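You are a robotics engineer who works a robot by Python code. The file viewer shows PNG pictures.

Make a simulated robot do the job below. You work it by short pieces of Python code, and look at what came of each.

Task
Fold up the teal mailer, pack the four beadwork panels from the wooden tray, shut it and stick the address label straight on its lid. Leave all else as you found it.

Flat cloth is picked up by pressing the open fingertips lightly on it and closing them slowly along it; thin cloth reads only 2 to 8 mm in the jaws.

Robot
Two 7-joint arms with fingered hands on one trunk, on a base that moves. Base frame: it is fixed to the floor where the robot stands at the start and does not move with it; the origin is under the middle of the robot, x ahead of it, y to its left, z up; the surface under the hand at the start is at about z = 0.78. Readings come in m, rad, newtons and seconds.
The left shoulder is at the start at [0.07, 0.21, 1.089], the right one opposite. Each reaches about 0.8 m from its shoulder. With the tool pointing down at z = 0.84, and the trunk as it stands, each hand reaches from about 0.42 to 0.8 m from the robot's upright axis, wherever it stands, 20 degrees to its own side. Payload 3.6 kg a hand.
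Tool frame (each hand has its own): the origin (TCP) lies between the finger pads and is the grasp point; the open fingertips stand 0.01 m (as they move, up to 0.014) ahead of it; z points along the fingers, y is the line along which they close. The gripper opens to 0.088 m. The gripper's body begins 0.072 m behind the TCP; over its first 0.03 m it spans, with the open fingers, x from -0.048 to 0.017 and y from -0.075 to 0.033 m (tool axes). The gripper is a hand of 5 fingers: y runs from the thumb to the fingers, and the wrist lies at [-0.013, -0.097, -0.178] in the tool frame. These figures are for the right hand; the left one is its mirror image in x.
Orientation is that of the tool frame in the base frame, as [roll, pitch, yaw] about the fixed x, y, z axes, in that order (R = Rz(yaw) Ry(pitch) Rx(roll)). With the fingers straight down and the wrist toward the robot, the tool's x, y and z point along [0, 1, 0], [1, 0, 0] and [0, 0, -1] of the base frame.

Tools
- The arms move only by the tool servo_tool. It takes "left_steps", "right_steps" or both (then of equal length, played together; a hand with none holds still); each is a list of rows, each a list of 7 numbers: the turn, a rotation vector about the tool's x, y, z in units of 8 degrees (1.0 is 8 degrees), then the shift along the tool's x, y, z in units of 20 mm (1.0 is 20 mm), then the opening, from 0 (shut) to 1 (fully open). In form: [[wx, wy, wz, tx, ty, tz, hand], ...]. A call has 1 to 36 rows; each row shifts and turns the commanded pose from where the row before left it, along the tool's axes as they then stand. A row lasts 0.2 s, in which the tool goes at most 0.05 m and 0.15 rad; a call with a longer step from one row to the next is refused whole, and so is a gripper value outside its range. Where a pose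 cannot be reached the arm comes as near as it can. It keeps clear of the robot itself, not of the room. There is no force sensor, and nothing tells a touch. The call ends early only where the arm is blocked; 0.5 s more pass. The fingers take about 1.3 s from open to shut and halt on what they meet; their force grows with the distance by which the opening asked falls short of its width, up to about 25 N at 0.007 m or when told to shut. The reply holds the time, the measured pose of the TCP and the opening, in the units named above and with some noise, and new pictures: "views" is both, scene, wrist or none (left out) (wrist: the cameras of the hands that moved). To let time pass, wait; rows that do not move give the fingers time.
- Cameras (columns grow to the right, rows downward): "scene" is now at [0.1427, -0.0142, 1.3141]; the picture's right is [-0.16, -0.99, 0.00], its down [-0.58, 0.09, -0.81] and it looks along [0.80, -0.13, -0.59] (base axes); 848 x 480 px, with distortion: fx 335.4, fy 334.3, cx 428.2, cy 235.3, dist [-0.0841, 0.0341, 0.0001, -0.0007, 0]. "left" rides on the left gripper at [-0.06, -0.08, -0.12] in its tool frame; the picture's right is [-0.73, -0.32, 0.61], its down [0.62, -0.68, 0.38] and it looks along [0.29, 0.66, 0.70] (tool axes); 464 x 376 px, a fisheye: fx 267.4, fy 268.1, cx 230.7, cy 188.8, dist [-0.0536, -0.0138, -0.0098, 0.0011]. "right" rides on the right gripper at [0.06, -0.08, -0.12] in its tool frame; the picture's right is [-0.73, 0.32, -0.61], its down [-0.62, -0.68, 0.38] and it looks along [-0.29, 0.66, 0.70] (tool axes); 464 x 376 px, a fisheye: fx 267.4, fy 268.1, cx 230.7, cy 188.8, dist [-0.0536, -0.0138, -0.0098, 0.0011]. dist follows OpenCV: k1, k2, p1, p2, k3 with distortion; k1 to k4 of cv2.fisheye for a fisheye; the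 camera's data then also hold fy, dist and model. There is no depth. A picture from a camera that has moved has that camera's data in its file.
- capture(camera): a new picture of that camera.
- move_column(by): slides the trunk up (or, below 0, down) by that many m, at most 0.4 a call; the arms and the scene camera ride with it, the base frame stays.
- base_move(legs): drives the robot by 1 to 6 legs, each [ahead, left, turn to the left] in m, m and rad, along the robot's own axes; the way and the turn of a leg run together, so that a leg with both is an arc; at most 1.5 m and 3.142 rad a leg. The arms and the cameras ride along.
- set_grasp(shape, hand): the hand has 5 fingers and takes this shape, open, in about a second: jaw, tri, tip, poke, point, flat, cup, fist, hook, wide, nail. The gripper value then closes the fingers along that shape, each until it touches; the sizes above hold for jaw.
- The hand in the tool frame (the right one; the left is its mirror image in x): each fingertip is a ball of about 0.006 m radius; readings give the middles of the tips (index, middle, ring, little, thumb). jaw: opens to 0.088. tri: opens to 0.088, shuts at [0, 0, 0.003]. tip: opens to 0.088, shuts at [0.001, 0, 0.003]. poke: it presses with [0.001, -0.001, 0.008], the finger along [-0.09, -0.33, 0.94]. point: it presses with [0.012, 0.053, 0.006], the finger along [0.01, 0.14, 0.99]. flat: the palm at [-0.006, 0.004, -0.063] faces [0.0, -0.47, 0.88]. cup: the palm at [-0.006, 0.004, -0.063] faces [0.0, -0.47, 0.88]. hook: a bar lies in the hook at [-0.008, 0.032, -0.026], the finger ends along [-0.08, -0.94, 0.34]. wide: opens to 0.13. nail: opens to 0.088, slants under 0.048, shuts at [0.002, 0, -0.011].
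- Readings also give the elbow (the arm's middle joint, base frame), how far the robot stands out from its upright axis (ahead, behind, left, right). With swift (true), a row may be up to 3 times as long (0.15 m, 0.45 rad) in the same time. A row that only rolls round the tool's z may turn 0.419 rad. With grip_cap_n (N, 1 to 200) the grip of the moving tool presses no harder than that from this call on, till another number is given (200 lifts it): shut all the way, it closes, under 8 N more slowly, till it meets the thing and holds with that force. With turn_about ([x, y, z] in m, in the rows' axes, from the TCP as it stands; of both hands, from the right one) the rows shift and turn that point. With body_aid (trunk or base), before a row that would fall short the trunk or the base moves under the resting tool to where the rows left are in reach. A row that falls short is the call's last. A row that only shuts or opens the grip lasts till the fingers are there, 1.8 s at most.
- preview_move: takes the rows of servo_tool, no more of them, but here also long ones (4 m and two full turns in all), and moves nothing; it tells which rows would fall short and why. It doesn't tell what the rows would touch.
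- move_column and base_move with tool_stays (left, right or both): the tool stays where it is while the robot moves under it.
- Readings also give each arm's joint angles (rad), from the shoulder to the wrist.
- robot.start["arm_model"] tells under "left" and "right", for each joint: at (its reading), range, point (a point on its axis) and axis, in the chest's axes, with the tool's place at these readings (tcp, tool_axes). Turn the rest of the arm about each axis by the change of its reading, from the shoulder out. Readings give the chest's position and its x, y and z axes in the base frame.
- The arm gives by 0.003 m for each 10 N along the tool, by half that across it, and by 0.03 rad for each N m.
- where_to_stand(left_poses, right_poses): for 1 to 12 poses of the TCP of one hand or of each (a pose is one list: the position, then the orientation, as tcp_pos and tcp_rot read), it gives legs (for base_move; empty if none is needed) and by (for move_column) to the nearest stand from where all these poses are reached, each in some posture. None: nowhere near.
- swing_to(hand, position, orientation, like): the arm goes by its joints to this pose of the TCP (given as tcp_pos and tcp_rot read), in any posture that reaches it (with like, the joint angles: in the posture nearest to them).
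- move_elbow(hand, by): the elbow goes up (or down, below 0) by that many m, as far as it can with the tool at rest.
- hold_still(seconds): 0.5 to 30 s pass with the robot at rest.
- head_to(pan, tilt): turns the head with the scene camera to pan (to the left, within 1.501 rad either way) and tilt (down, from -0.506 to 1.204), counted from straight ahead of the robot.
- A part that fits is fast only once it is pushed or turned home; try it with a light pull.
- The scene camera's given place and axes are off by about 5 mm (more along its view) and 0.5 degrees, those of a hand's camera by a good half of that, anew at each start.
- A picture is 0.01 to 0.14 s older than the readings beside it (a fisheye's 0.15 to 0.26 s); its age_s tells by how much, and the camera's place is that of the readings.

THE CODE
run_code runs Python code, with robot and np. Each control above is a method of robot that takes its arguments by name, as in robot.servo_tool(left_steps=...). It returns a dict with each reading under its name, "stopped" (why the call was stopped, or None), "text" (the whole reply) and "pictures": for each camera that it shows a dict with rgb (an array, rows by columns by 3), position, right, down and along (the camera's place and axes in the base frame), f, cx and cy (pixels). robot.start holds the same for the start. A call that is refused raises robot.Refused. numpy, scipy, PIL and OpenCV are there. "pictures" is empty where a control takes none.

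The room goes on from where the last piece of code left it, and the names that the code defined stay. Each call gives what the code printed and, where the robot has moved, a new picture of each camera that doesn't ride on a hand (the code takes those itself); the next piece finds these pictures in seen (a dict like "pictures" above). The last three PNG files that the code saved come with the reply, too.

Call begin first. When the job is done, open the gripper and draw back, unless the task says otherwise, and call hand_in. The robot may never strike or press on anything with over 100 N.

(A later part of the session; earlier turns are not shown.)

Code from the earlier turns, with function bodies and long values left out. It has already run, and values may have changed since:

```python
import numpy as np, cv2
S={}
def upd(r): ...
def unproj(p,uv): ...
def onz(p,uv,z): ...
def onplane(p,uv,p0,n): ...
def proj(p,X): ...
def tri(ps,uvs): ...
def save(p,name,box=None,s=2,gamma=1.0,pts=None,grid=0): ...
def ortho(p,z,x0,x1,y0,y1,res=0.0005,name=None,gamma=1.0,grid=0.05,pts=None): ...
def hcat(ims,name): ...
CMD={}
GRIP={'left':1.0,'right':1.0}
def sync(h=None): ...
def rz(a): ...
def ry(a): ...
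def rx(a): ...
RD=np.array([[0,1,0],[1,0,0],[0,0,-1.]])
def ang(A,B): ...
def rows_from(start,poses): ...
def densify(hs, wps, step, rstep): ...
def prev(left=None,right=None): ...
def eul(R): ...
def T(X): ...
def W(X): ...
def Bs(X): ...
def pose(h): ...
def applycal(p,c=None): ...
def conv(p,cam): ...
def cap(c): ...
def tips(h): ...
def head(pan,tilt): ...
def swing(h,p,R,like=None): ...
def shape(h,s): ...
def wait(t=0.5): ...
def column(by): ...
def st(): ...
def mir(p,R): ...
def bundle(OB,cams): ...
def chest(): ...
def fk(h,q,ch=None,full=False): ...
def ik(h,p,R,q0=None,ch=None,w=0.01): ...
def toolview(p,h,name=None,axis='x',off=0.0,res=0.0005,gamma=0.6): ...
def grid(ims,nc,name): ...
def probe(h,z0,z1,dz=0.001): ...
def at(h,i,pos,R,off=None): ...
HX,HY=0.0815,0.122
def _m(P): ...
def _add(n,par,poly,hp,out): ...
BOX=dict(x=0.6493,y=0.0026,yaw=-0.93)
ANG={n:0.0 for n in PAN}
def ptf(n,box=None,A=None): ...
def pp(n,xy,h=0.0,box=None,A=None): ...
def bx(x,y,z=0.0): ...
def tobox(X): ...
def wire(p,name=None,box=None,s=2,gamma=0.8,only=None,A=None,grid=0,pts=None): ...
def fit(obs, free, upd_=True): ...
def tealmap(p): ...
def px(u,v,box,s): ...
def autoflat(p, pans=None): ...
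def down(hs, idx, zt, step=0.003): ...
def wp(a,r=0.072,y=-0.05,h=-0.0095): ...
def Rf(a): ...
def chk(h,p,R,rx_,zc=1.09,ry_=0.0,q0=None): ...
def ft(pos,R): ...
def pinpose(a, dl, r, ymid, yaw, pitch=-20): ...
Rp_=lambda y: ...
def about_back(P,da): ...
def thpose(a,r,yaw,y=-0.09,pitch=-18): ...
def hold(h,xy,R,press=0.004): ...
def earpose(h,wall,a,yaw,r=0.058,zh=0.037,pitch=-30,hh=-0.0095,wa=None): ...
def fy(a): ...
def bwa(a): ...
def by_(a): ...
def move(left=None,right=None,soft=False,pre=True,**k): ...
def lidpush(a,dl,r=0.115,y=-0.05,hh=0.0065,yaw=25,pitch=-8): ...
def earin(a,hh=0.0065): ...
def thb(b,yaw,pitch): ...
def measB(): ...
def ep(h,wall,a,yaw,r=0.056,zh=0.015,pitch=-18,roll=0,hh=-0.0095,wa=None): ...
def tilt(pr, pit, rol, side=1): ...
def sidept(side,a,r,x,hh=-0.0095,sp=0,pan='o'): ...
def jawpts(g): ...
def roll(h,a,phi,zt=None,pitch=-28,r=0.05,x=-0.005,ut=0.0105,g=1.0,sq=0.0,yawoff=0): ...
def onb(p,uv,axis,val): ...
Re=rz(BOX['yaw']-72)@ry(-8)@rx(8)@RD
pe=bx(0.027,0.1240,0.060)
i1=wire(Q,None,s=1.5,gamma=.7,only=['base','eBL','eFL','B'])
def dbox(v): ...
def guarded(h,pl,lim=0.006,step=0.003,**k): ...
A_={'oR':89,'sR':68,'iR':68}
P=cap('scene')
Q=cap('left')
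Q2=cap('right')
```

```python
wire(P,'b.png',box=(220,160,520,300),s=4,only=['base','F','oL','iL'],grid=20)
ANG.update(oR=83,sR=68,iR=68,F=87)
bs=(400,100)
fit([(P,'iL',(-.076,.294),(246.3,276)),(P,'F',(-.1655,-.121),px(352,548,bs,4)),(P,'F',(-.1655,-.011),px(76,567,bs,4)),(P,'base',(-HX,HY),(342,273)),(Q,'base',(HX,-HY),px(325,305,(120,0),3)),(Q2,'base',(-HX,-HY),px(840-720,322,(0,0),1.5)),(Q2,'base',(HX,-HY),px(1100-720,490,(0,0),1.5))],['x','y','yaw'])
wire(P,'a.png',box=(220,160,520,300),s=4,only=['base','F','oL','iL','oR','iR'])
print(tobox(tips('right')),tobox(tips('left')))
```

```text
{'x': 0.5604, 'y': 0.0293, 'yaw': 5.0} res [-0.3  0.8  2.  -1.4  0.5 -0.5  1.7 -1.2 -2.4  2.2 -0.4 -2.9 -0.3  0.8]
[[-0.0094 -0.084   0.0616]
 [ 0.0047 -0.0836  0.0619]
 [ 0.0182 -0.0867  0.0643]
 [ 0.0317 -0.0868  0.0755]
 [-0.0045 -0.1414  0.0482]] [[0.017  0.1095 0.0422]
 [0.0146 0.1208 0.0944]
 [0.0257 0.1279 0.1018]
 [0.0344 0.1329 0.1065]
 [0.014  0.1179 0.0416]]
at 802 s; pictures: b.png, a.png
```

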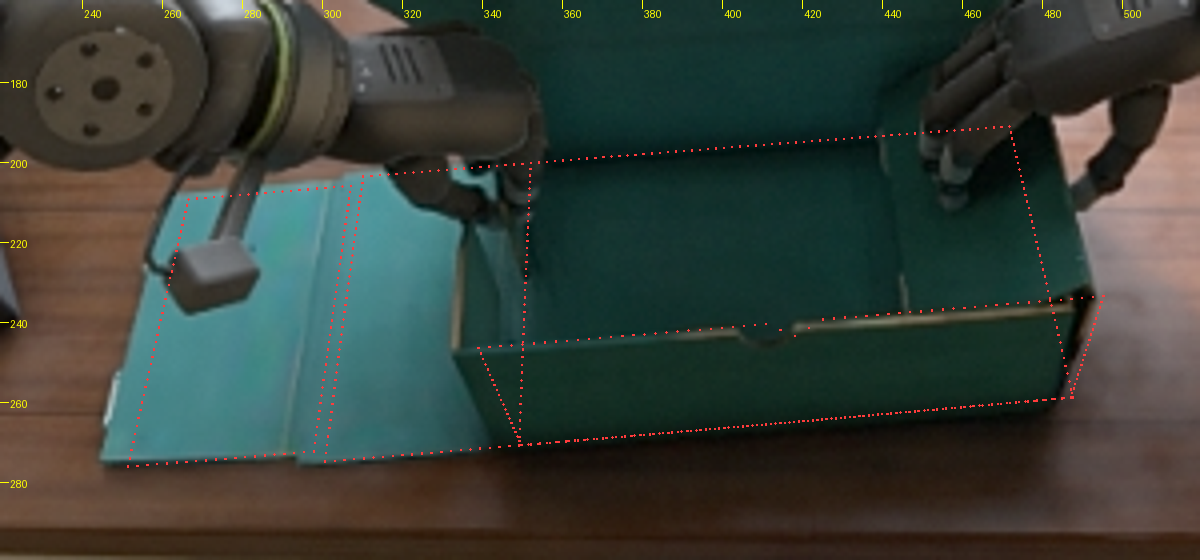

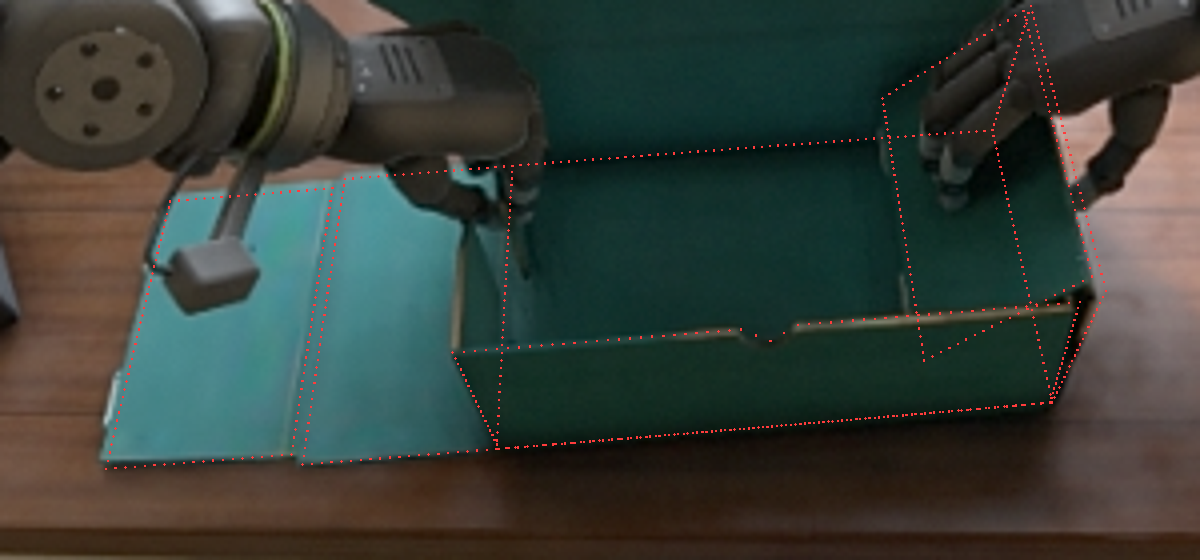

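```python
def guarded(h,pl,lim=0.006,step=0.003,**k):
    for i,w in enumerate(pl):
        if len(w)>2 and abs(w[2]-GRIP[h])*0.088>=0.0035: GRIP[h]=w[2]
        move(**{h:[(w[0],w[1],GRIP[h])]},step=step,quiet=True,pre=False,**k)
        e=pose(h)[0]-CMD[h][0]; print(i,'err',np.round(e*1000,1),'w',S[h+'_gripper_width'],'g',round(GRIP[h]*0.088,4),'mid',np.round(tobox(tips(h)[1]),4),'th',np.round(tobox(tips(h)[4]),4))
        if np.linalg.norm(e)>lim: print('STOP'); return False
    return True
ok=guarded('right',[roll('right',90,ph,zt,ut=0.010) for ph,zt in[(134,0.046),(143,0.042),(151,0.039)]])
A_={'oR':90,'sR':75,'iR':75}
P=cap('scene'); wire(P,'b.png',box=(400,100,640,300),s=4,only=['base','F','oR','iR','B'],A=A_)
Q=cap('left'); Q2=cap('right'); hcat([wire(Q,None,box=(120,0,360,200),s=3,gamma=.7,only=['base','oR','iR'],A=A_),wire(Q2,None,s=1.5,gamma=.7,only=['oR','iR'],A=A_)],'c.png')
```

```text
0 err [0.4 1.5 0.1] w 0.0465 g 0.046 mid [ 0.0046 -0.074   0.0607] th [-0.0047 -0.132   0.0471]
1 err [0.3 0.4 0.5] w 0.0301 g 0.0415 mid [ 0.0052 -0.0852  0.053 ] th [-0.0048 -0.1253  0.0468]
2 err [-0.2  2.8  0.9] w 0.0347 g 0.0361 mid [ 0.0044 -0.0842  0.0491] th [-0.0047 -0.1287  0.0431]
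at 806 s; pictures: scene, b.png, c.png
```

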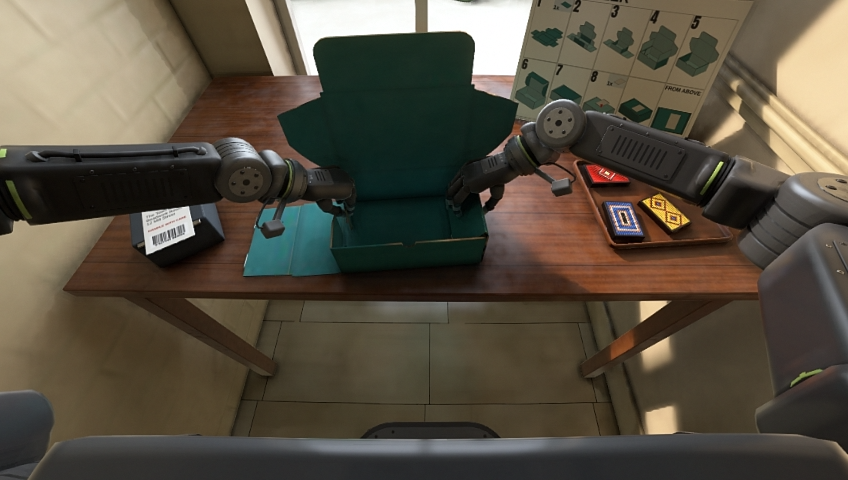

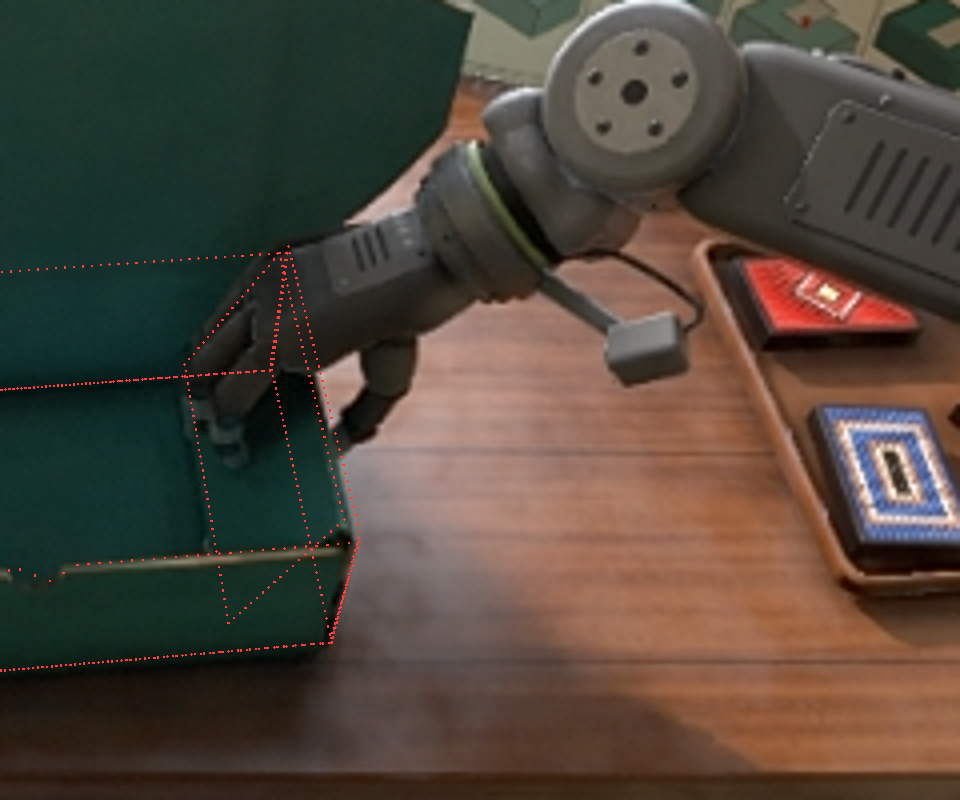

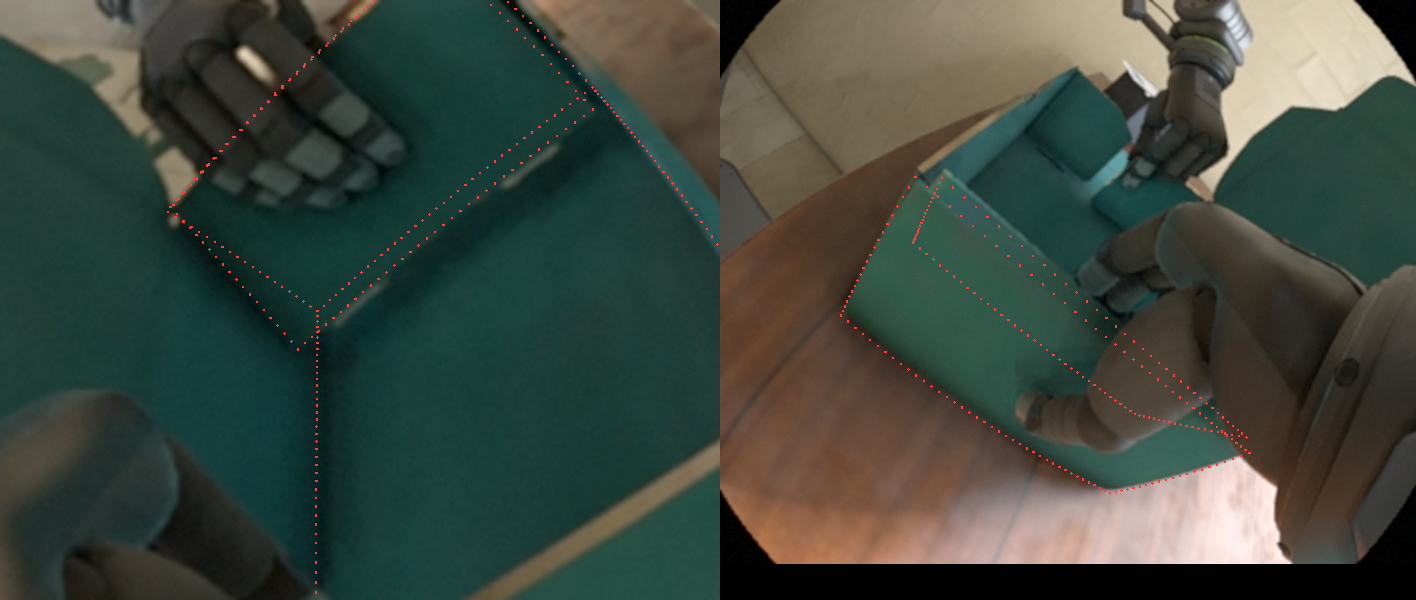

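```python
BOX['y']+=0.003
ok=guarded('right',[roll('right',90,ph,zt,ut=0.010) for ph,zt in[(160,0.036),(170,0.034)]])
Q=cap('left'); i1=save(Q,None,box=(120,0,360,200),s=3,gamma=.6)
if ok:
    p,R,g=roll('right',90,180,0.032,ut=0.009); print(g*0.088)
    ok=guarded('right',[(p,R,g)])
    move(right=[(p,R,0.0)],grip_cap_n=22); wait(0.8); print(S['right_gripper_width'],tobox(tips('right')))
A_={'oR':90,'sR':90,'iR':90}
P=cap('scene'); wire(P,'b.png',box=(400,100,640,300),s=4,only=['base','F','B'],A=A_)
Q=cap('left'); Q2=cap('right'); hcat([i1,save(Q,None,box=(120,0,360,200),s=3,gamma=.6)],'c.png'); save(Q2,'a.png',s=2,gamma=.7)
```

```text
0 err [0.2 2.2 0.8] w 0.0278 g 0.0293 mid [ 0.0047 -0.0881  0.0445] th [-0.0048 -0.1309  0.0383]
1 err [-1.2  1.6 -0.3] w 0.0183 g 0.021 mid [ 0.0041 -0.0983  0.0388] th [-0.007  -0.1223  0.0379]
0.011322860325021994
0 err [0.9 3.6 0.9] w 0.0126 g 0.0113 mid [ 0.0054 -0.1033  0.0367] th [-0.0047 -0.1204  0.0373]
right t=810.0 [ 0.5664 -0.0833  0.821 ] err mm [0.5 3.3 0.8] deg [-0.2  0.   0.3] w 0.0121
0.0117 [[-0.0066 -0.1056  0.0352]
 [ 0.0053 -0.104   0.0367]
 [ 0.0189 -0.1034  0.0404]
 [ 0.0318 -0.1057  0.0486]
 [-0.0048 -0.1206  0.0373]]
at 811 s; pictures: scene, b.png, c.png, a.png
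```

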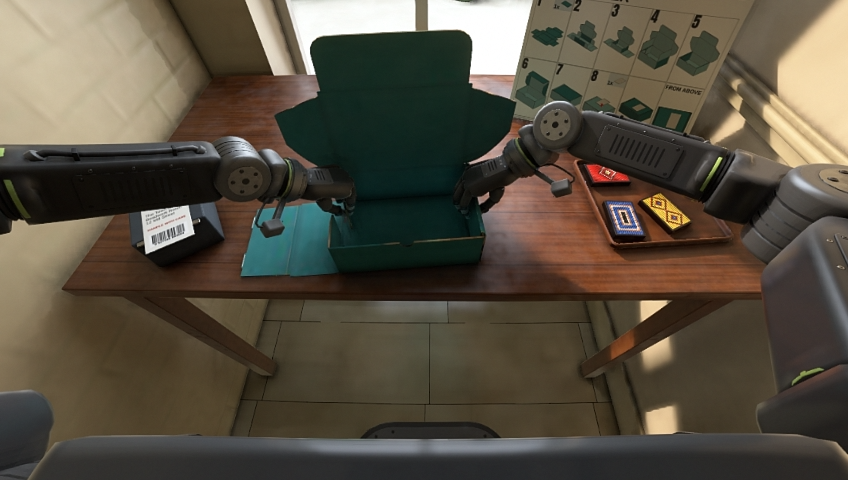

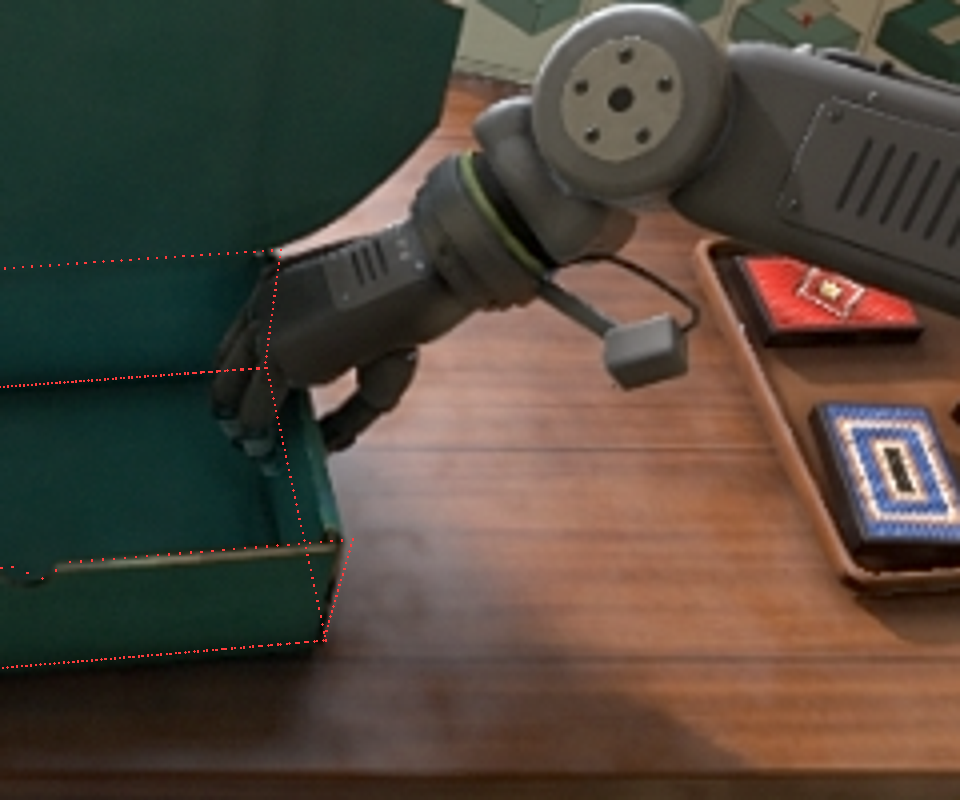

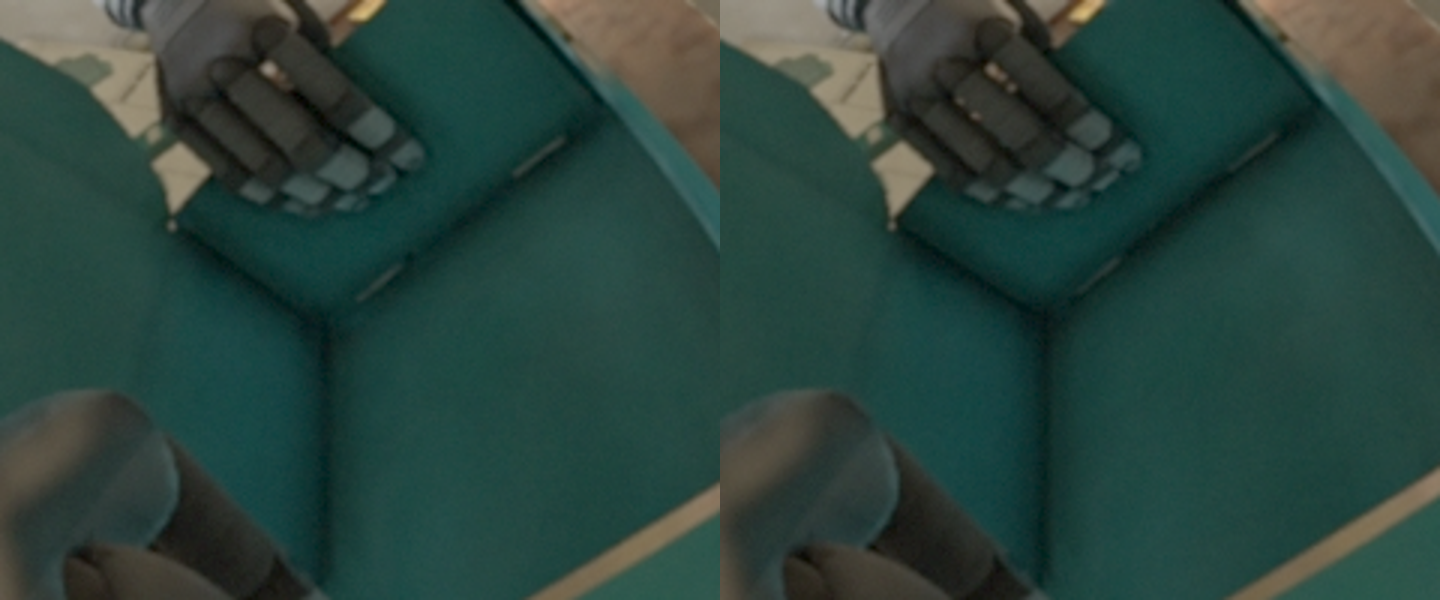

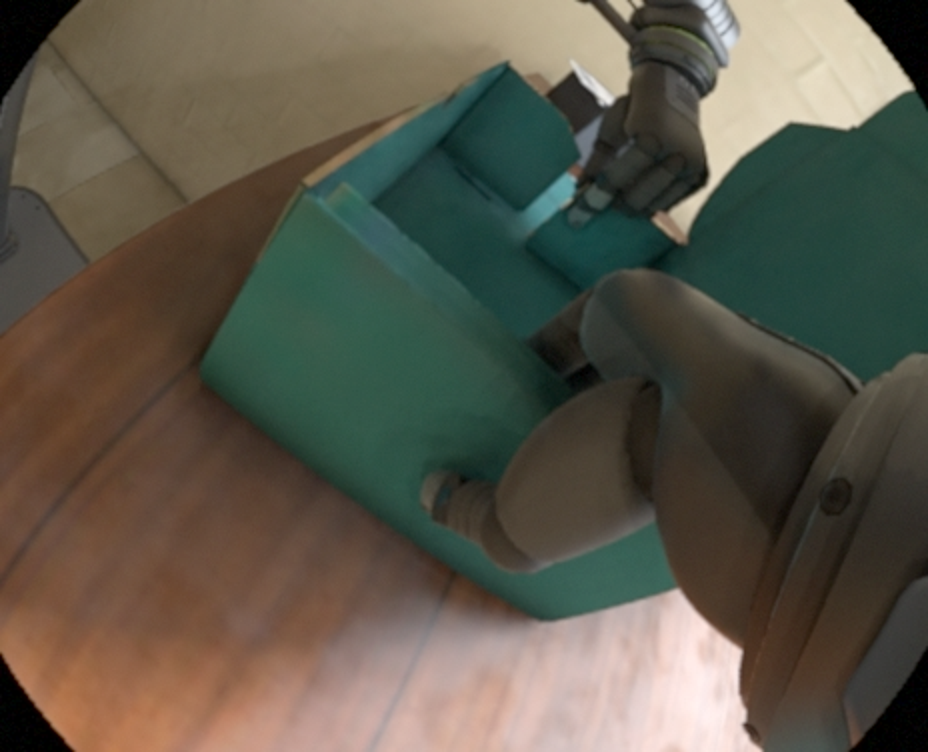

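```python
GRIP['right']=0.5
move(right=[(CMD['right'][0],CMD['right'][1],0.5)],grip_cap_n=200); wait(1.0); print(tobox(tips('right')))
P=cap('scene'); save(P,'b.png',box=(430,150,530,270),s=7,gamma=.6)
Q=cap('left'); Q2=cap('right'); hcat([save(Q,None,box=(120,0,360,200),s=3,gamma=.6),save(Q2,None,s=1.6,gamma=.7)],'c.png')
```

```text
right t=812.5 [ 0.5666 -0.086   0.822 ] err mm [0.7 0.6 1.8] deg [-0.4  0.  -0.2] w 0.0445
[[-0.01   -0.0898  0.038 ]
 [ 0.005  -0.0911  0.0385]
 [ 0.0193 -0.0895  0.0409]
 [ 0.0312 -0.0903  0.0521]
 [-0.0044 -0.1469  0.0337]]
at 814 s; pictures: scene, b.png, c.png
```

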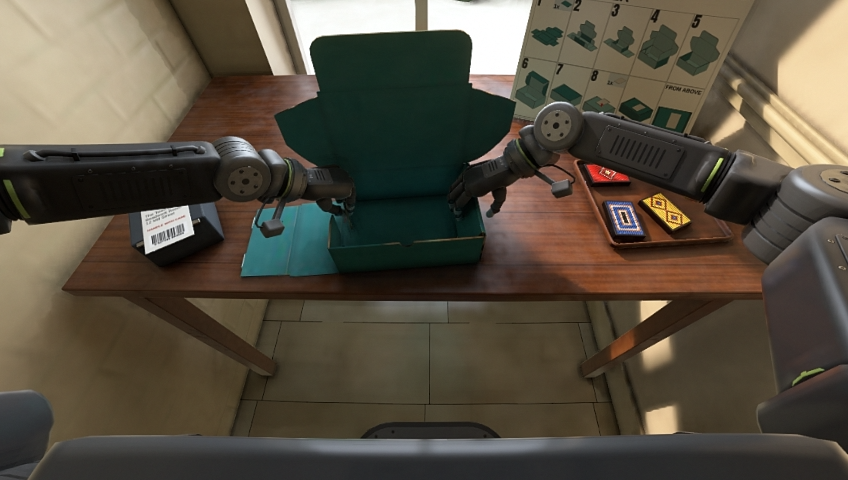

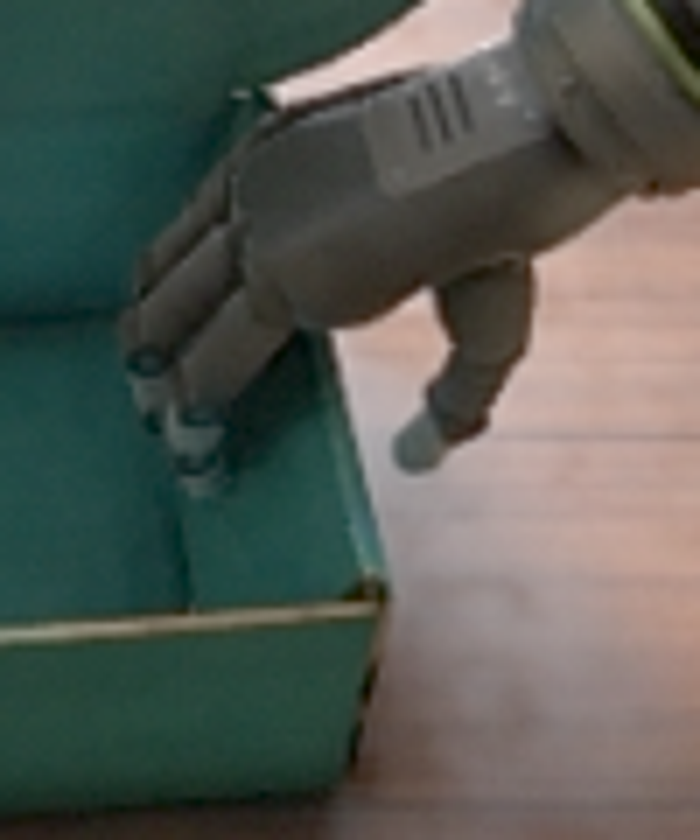

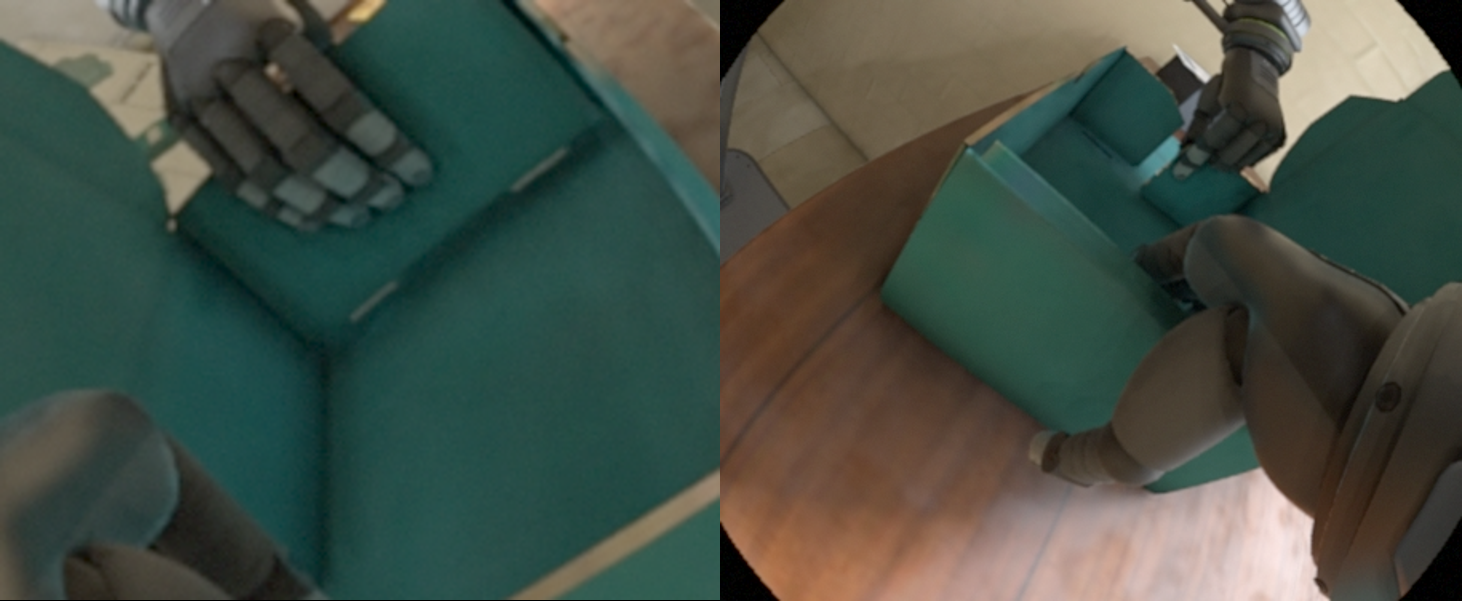

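```python
ANG.update(oR=90,sR=80,iR=80)
fit([(P,'iL',(-.076,.294),(241.5,276)),(P,'F',(-.1655,-.121),px(378,603,(430,150),7)),(P,'base',(-HX,HY),(338,272.5)),(Q2,'base',(-HX,-HY),px(883-720,300,(0,0),1.6)),(Q2,'base',(HX,-HY),px(1153-720,492,(0,0),1.6))],['x','y','yaw'])
b3=(120,0)
for n,uv in[('sq back tab a',(353,297)),('sq back tab b',(400,257)),('sq front tab a',(508,174)),('sq front tab b',(560,135)),('now back a',(352,321)),('now back b',(398,283))]:
    print(n,[np.round(onb(Q,px(*uv,b3,3),2,z),4) for z in (0.001,0.004)])
wire(Q,'c.png',box=(180,20,340,140),s=6,gamma=.6,only=['base'],pts=[bx(x,-0.1155) for x in (-.058,-.028,.028,.058)])
print(tobox(tips('right')))
```

```text
{'x': 0.5599, 'y': 0.0371, 'yaw': 5.0} res [-0.5  0.6  1.1 -0.9  0.8 -1.  -1.5 -2.4  4.1  1. ]
sq back tab a [array([ 0.0571, -0.1144,  0.001 ]), array([ 0.0541, -0.1083,  0.004 ])]
sq back tab b [array([ 0.0286, -0.1143,  0.001 ]), array([ 0.0263, -0.1083,  0.004 ])]
sq front tab a [array([-0.0308, -0.1112,  0.001 ]), array([-0.0319, -0.1052,  0.004 ])]
sq front tab b [array([-0.058 , -0.1107,  0.001 ]), array([-0.0585, -0.1047,  0.004 ])]
now back a [array([ 0.0584, -0.0979,  0.001 ]), array([ 0.0554, -0.0922,  0.004 ])]
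now back b [array([ 0.0315, -0.0974,  0.001 ]), array([ 0.0291, -0.0917,  0.004 ])]
[[-0.0098 -0.0946  0.038 ]
 [ 0.0052 -0.0959  0.0385]
 [ 0.0194 -0.0943  0.0409]
 [ 0.0313 -0.0951  0.0521]
 [-0.0043 -0.1517  0.0337]]
at 814 s; pictures: c.png
```

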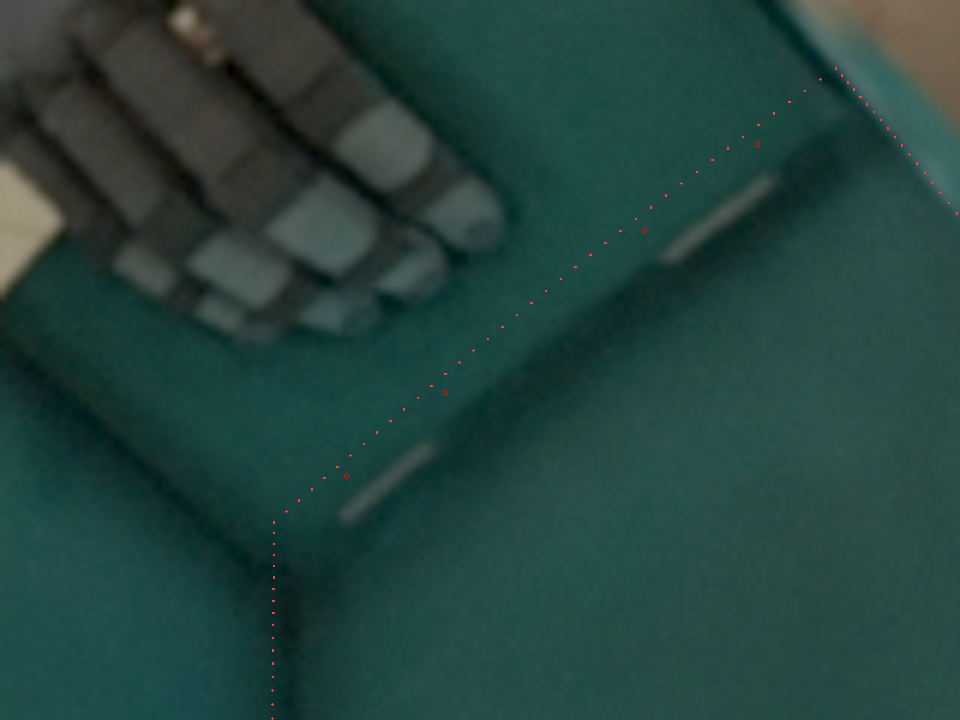

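```python
for n,uv in[('inner top edge back',(213,178)),('inner top edge mid',(335,48)),('inner top edge front',(385,5)),('inner top back end',(180,218)),('wall top corner',(170,226))]:
    print(n,[np.round(onb(Q,px(*uv,b3,3),1,y),4) for y in (-0.114,)])
save(Q2,'a.png',box=(120,60,260,170),s=7,gamma=.6)
save(Q,'c.png',box=(150,0,270,100),s=8,gamma=.6)
```

```text
inner top edge back [array([ 0.049 , -0.114 ,  0.0825])]
inner top edge mid [array([-0.0235, -0.114 ,  0.0845])]
inner top edge front [array([-0.0487, -0.114 ,  0.0841])]
inner top back end [array([ 0.0722, -0.114 ,  0.0816])]
wall top corner [array([ 0.0779, -0.114 ,  0.0826])]
at 814 s; pictures: a.png, c.png
```

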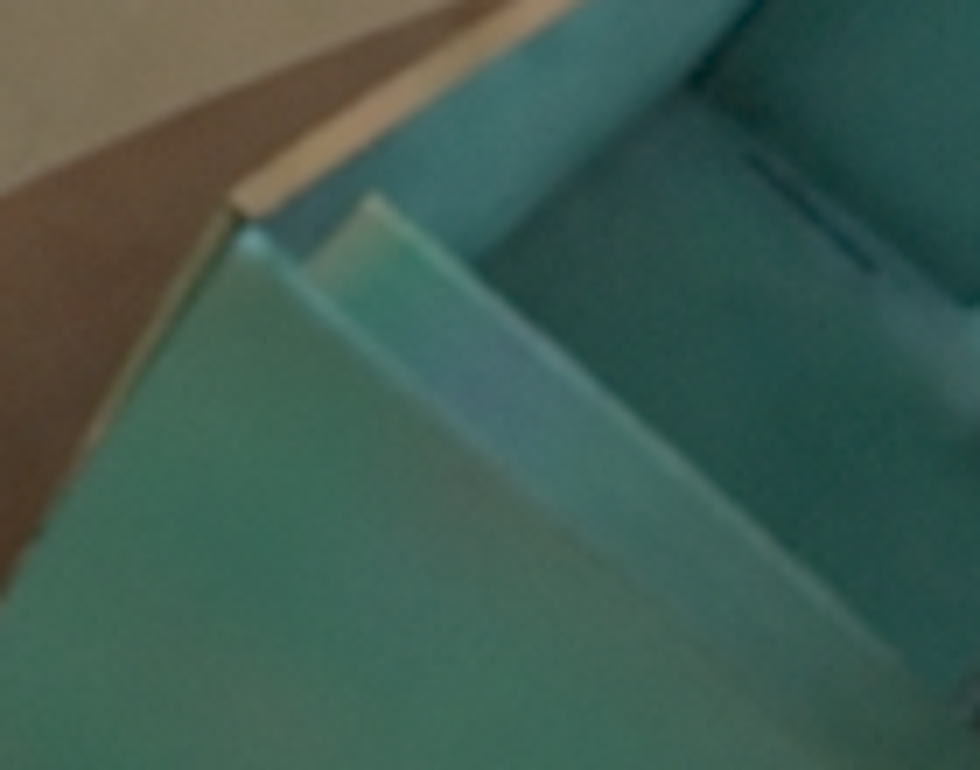

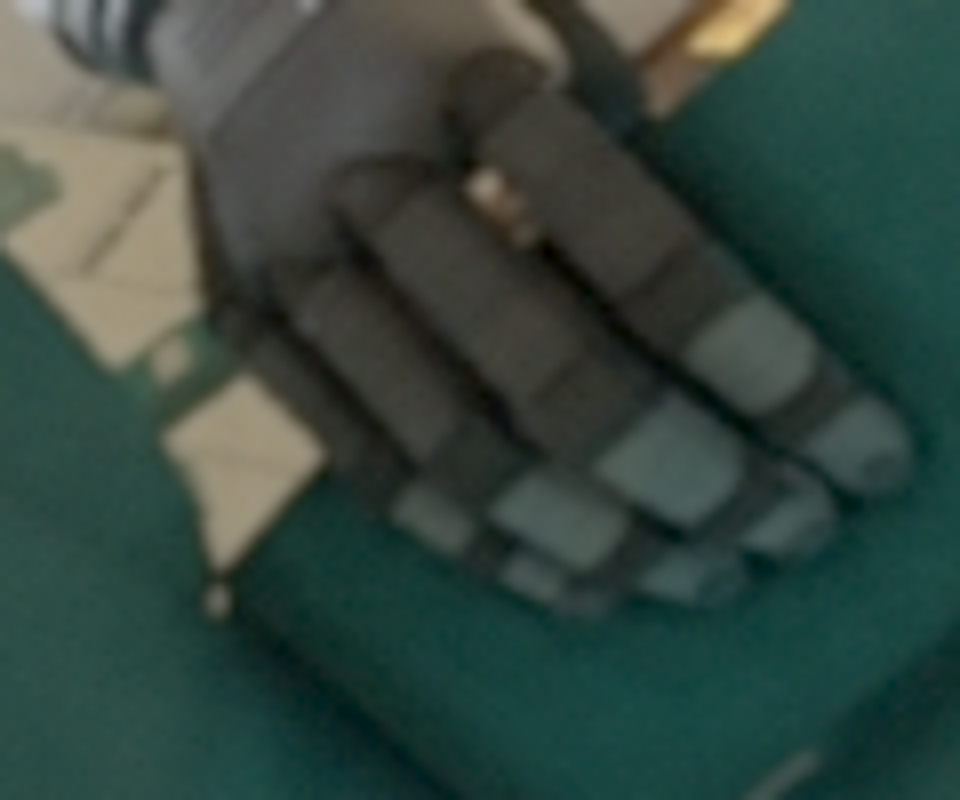

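```python
def wallpinch(h,z,x=-0.005,y=0.1195,pitch=0):
    s=1 if h=='left' else -1
    return (bx(x,s*y,z),rz(BOX['yaw']-s*90)@ry(pitch)@RD)
ok=guarded('right',[(*wallpinch('right',0.034,y=0.121),0.5),(*wallpinch('right',0.029,y=0.121),0.5),(*wallpinch('right',0.025,y=0.121),0.5),(*wallpinch('right',0.022,y=0.121),0.5)],lim=0.005)
GRIP['right']=0; move(right=[(*CMD['right'],0.0)],grip_cap_n=200); wait(1.0); print(S['right_gripper_width'],tobox(tips('right')))
Q=cap('left'); wire(Q,'c.png',box=(180,20,340,140),s=6,gamma=.6,only=['base'],pts=[bx(x,-0.1155) for x in (-.058,-.028,.028,.058)])
Q2=cap('right'); save(Q2,'a.png',s=2,gamma=.7)
```

```text
0 err [-0.7  1.2  1. ] w 0.0433 g 0.044 mid [ 0.0035 -0.0925  0.0306] th [-0.0054 -0.148   0.0329]
1 err [-0.2  1.2  0.3] w 0.0442 g 0.044 mid [ 0.0053 -0.0921  0.0266] th [-0.0049 -0.1481  0.0272]
2 err [-0.2  2.3  0.7] w 0.044 g 0.044 mid [ 0.0036 -0.0907  0.0223] th [-0.0048 -0.147   0.0236]
3 err [1.4 1.5 0.2] w 0.0438 g 0.044 mid [ 0.0051 -0.0917  0.0188] th [-0.0033 -0.148   0.0201]
right t=819.9 [ 0.5648 -0.084   0.8044] err mm [-0.6 -0.2 -0.6] deg [-0.7 -0.1  0.1] w 0.0165
0.0148 [[-0.0109 -0.1054  0.0196]
 [ 0.0032 -0.1051  0.0208]
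 [ 0.0173 -0.1064  0.0222]
 [ 0.0298 -0.1041  0.0307]
 [-0.0074 -0.1217  0.0218]]
at 821 s; pictures: scene, c.png, a.png
```

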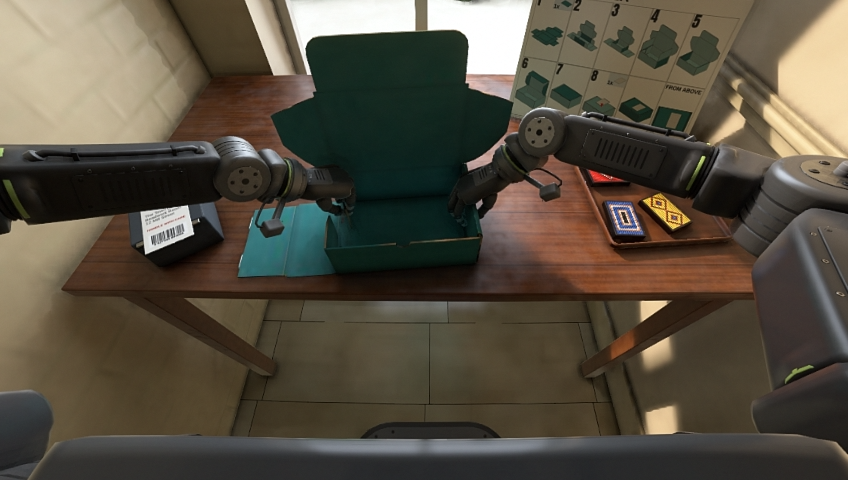

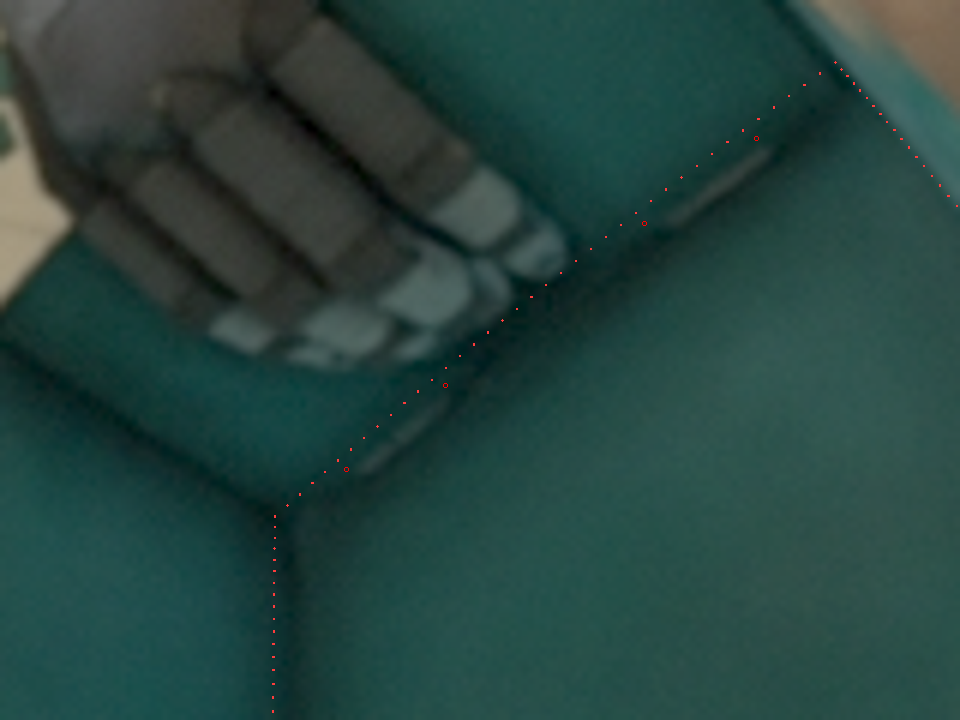

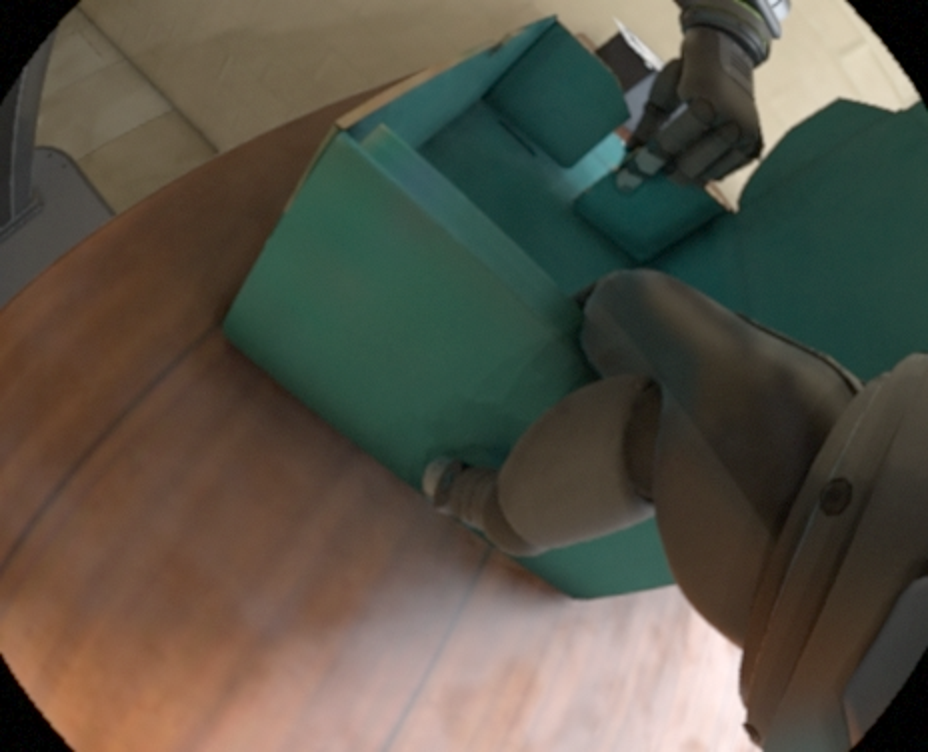

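```python
GRIP['right']=0.6
move(right=[(CMD['right'][0]+dbox([0,0.006,0]),CMD['right'][1],0.6)]); wait(1.0); print(tobox(tips('right')))
P=cap('scene'); save(P,'b.png',box=(430,150,530,270),s=7,gamma=.6)
Q=cap('left'); wire(Q,'c.png',box=(180,20,340,140),s=6,gamma=.6,only=['base'],pts=[bx(x,-0.1155) for x in (-.058,-.028,.028,.058)])
```

```text
right t=821.7 [ 0.5654 -0.0768  0.8058] err mm [0.5 1.1 0.8] deg [-0.2  0.1 -0.1] w 0.0208
[[-0.0087 -0.0801  0.0196]
 [ 0.0054 -0.0786  0.0191]
 [ 0.0188 -0.0798  0.0227]
 [ 0.0315 -0.0786  0.032 ]
 [-0.0043 -0.1464  0.0202]]
at 823 s; pictures: scene, b.png, c.png
```

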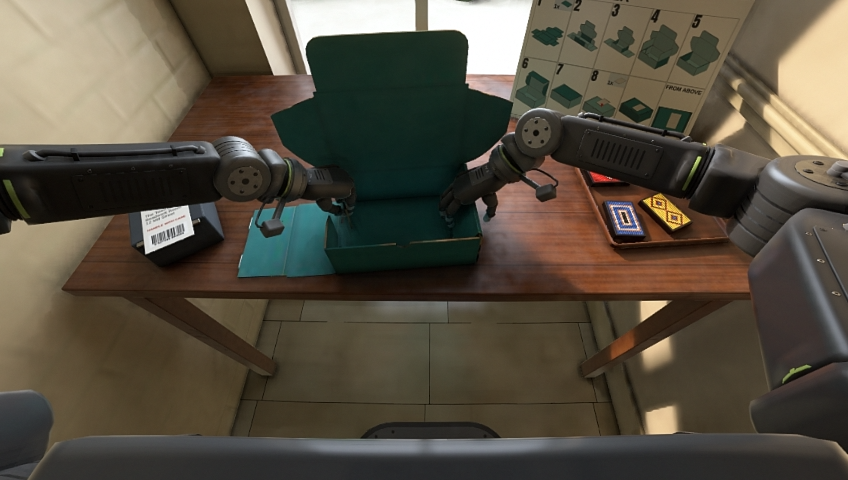

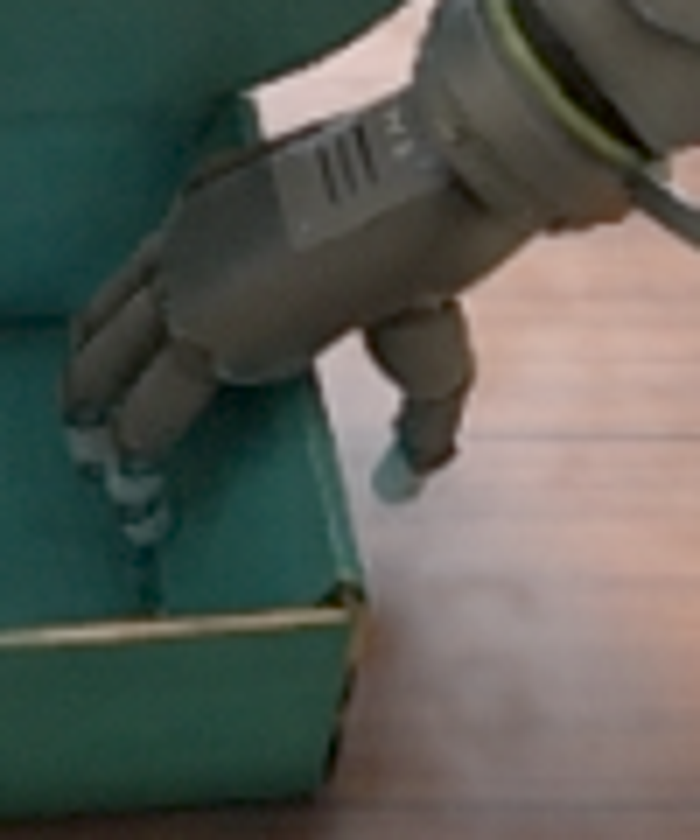

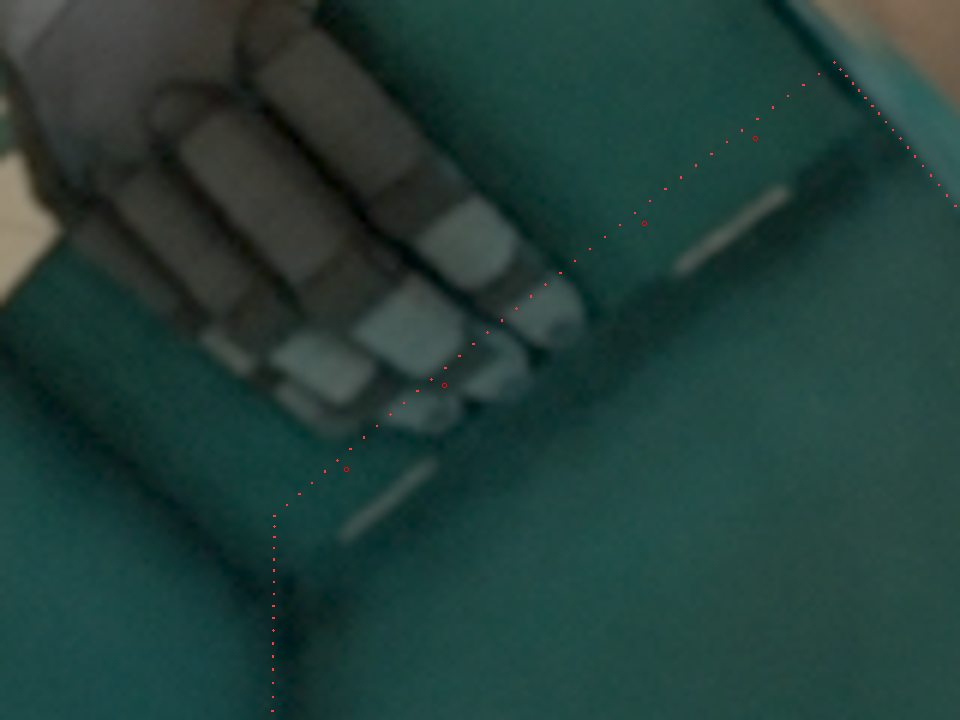

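```python
BOX['y']+=0.0065
guarded('right',[(*wallpinch('right',0.030,y=0.1235),0.3)])
GRIP['right']=0; move(right=[(*CMD['right'],0.0)]); wait(1.0); print(S['right_gripper_width'],tobox(tips('right')))
p,R=CMD['left']; move(left=[(p+[0,0,0.004],R)],quiet=True)
GRIP['left']=0.55; move(left=[(p+[0,0.008,0.004],R,0.55)],grip_cap_n=200); wait(0.7)
move(left=[(p+[0,0.016,0.012],R),(p+[-0.005,0.02,0.085],R)],step=0.01)
Rv=rz(BOX['yaw']-85)@ry(8)@RD
move(left=[(bx(-0.01,0.02,0.125),Rv,0.0)],step=0.02); wait(0.5)
Q=cap('left'); wire(Q,'c.png',s=2.2,gamma=.6,only=['base'],pts=[bx(x,-0.1155) for x in (-.058,-.028,.028,.058)])
P=cap('scene'); wire(P,'b.png',box=(220,140,520,300),s=4,only=['base','F','oL','iL','eBL'])
```

```text
0 err [-0.7 -0.9  0.3] w 0.0262 g 0.0264 mid [ 0.0034 -0.1071  0.0278] th [-0.0081 -0.1269  0.0332]
right t=825.6 [ 0.5639 -0.0797  0.8137] err mm [-1.8  0.1  0.7] deg [-0.1  0.2  0.2] w 0.0135
0.0134 [[-0.0107 -0.1112  0.0295]
 [ 0.0019 -0.1113  0.0287]
 [ 0.0178 -0.1107  0.0297]
 [ 0.029  -0.1091  0.0405]
 [-0.0068 -0.1268  0.0318]]
left t=828.1 [0.5689 0.1513 0.8316] err mm [-0.1  0.2  1.1] deg [-0.1  0.   0.1] w 0.0025
left t=831.4 [0.5632 0.1628 0.9109] err mm [-0.8 -0.4 -0.6] deg [-0.1  0.  -0. ] w 0.0499
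left t=833.1 [0.5466 0.061  0.9065] err mm [-1.6 -1.7 -1.5] deg [-0.  -0.1 -0.2] w 0.0002
at 834 s; pictures: scene, c.png, b.png
```

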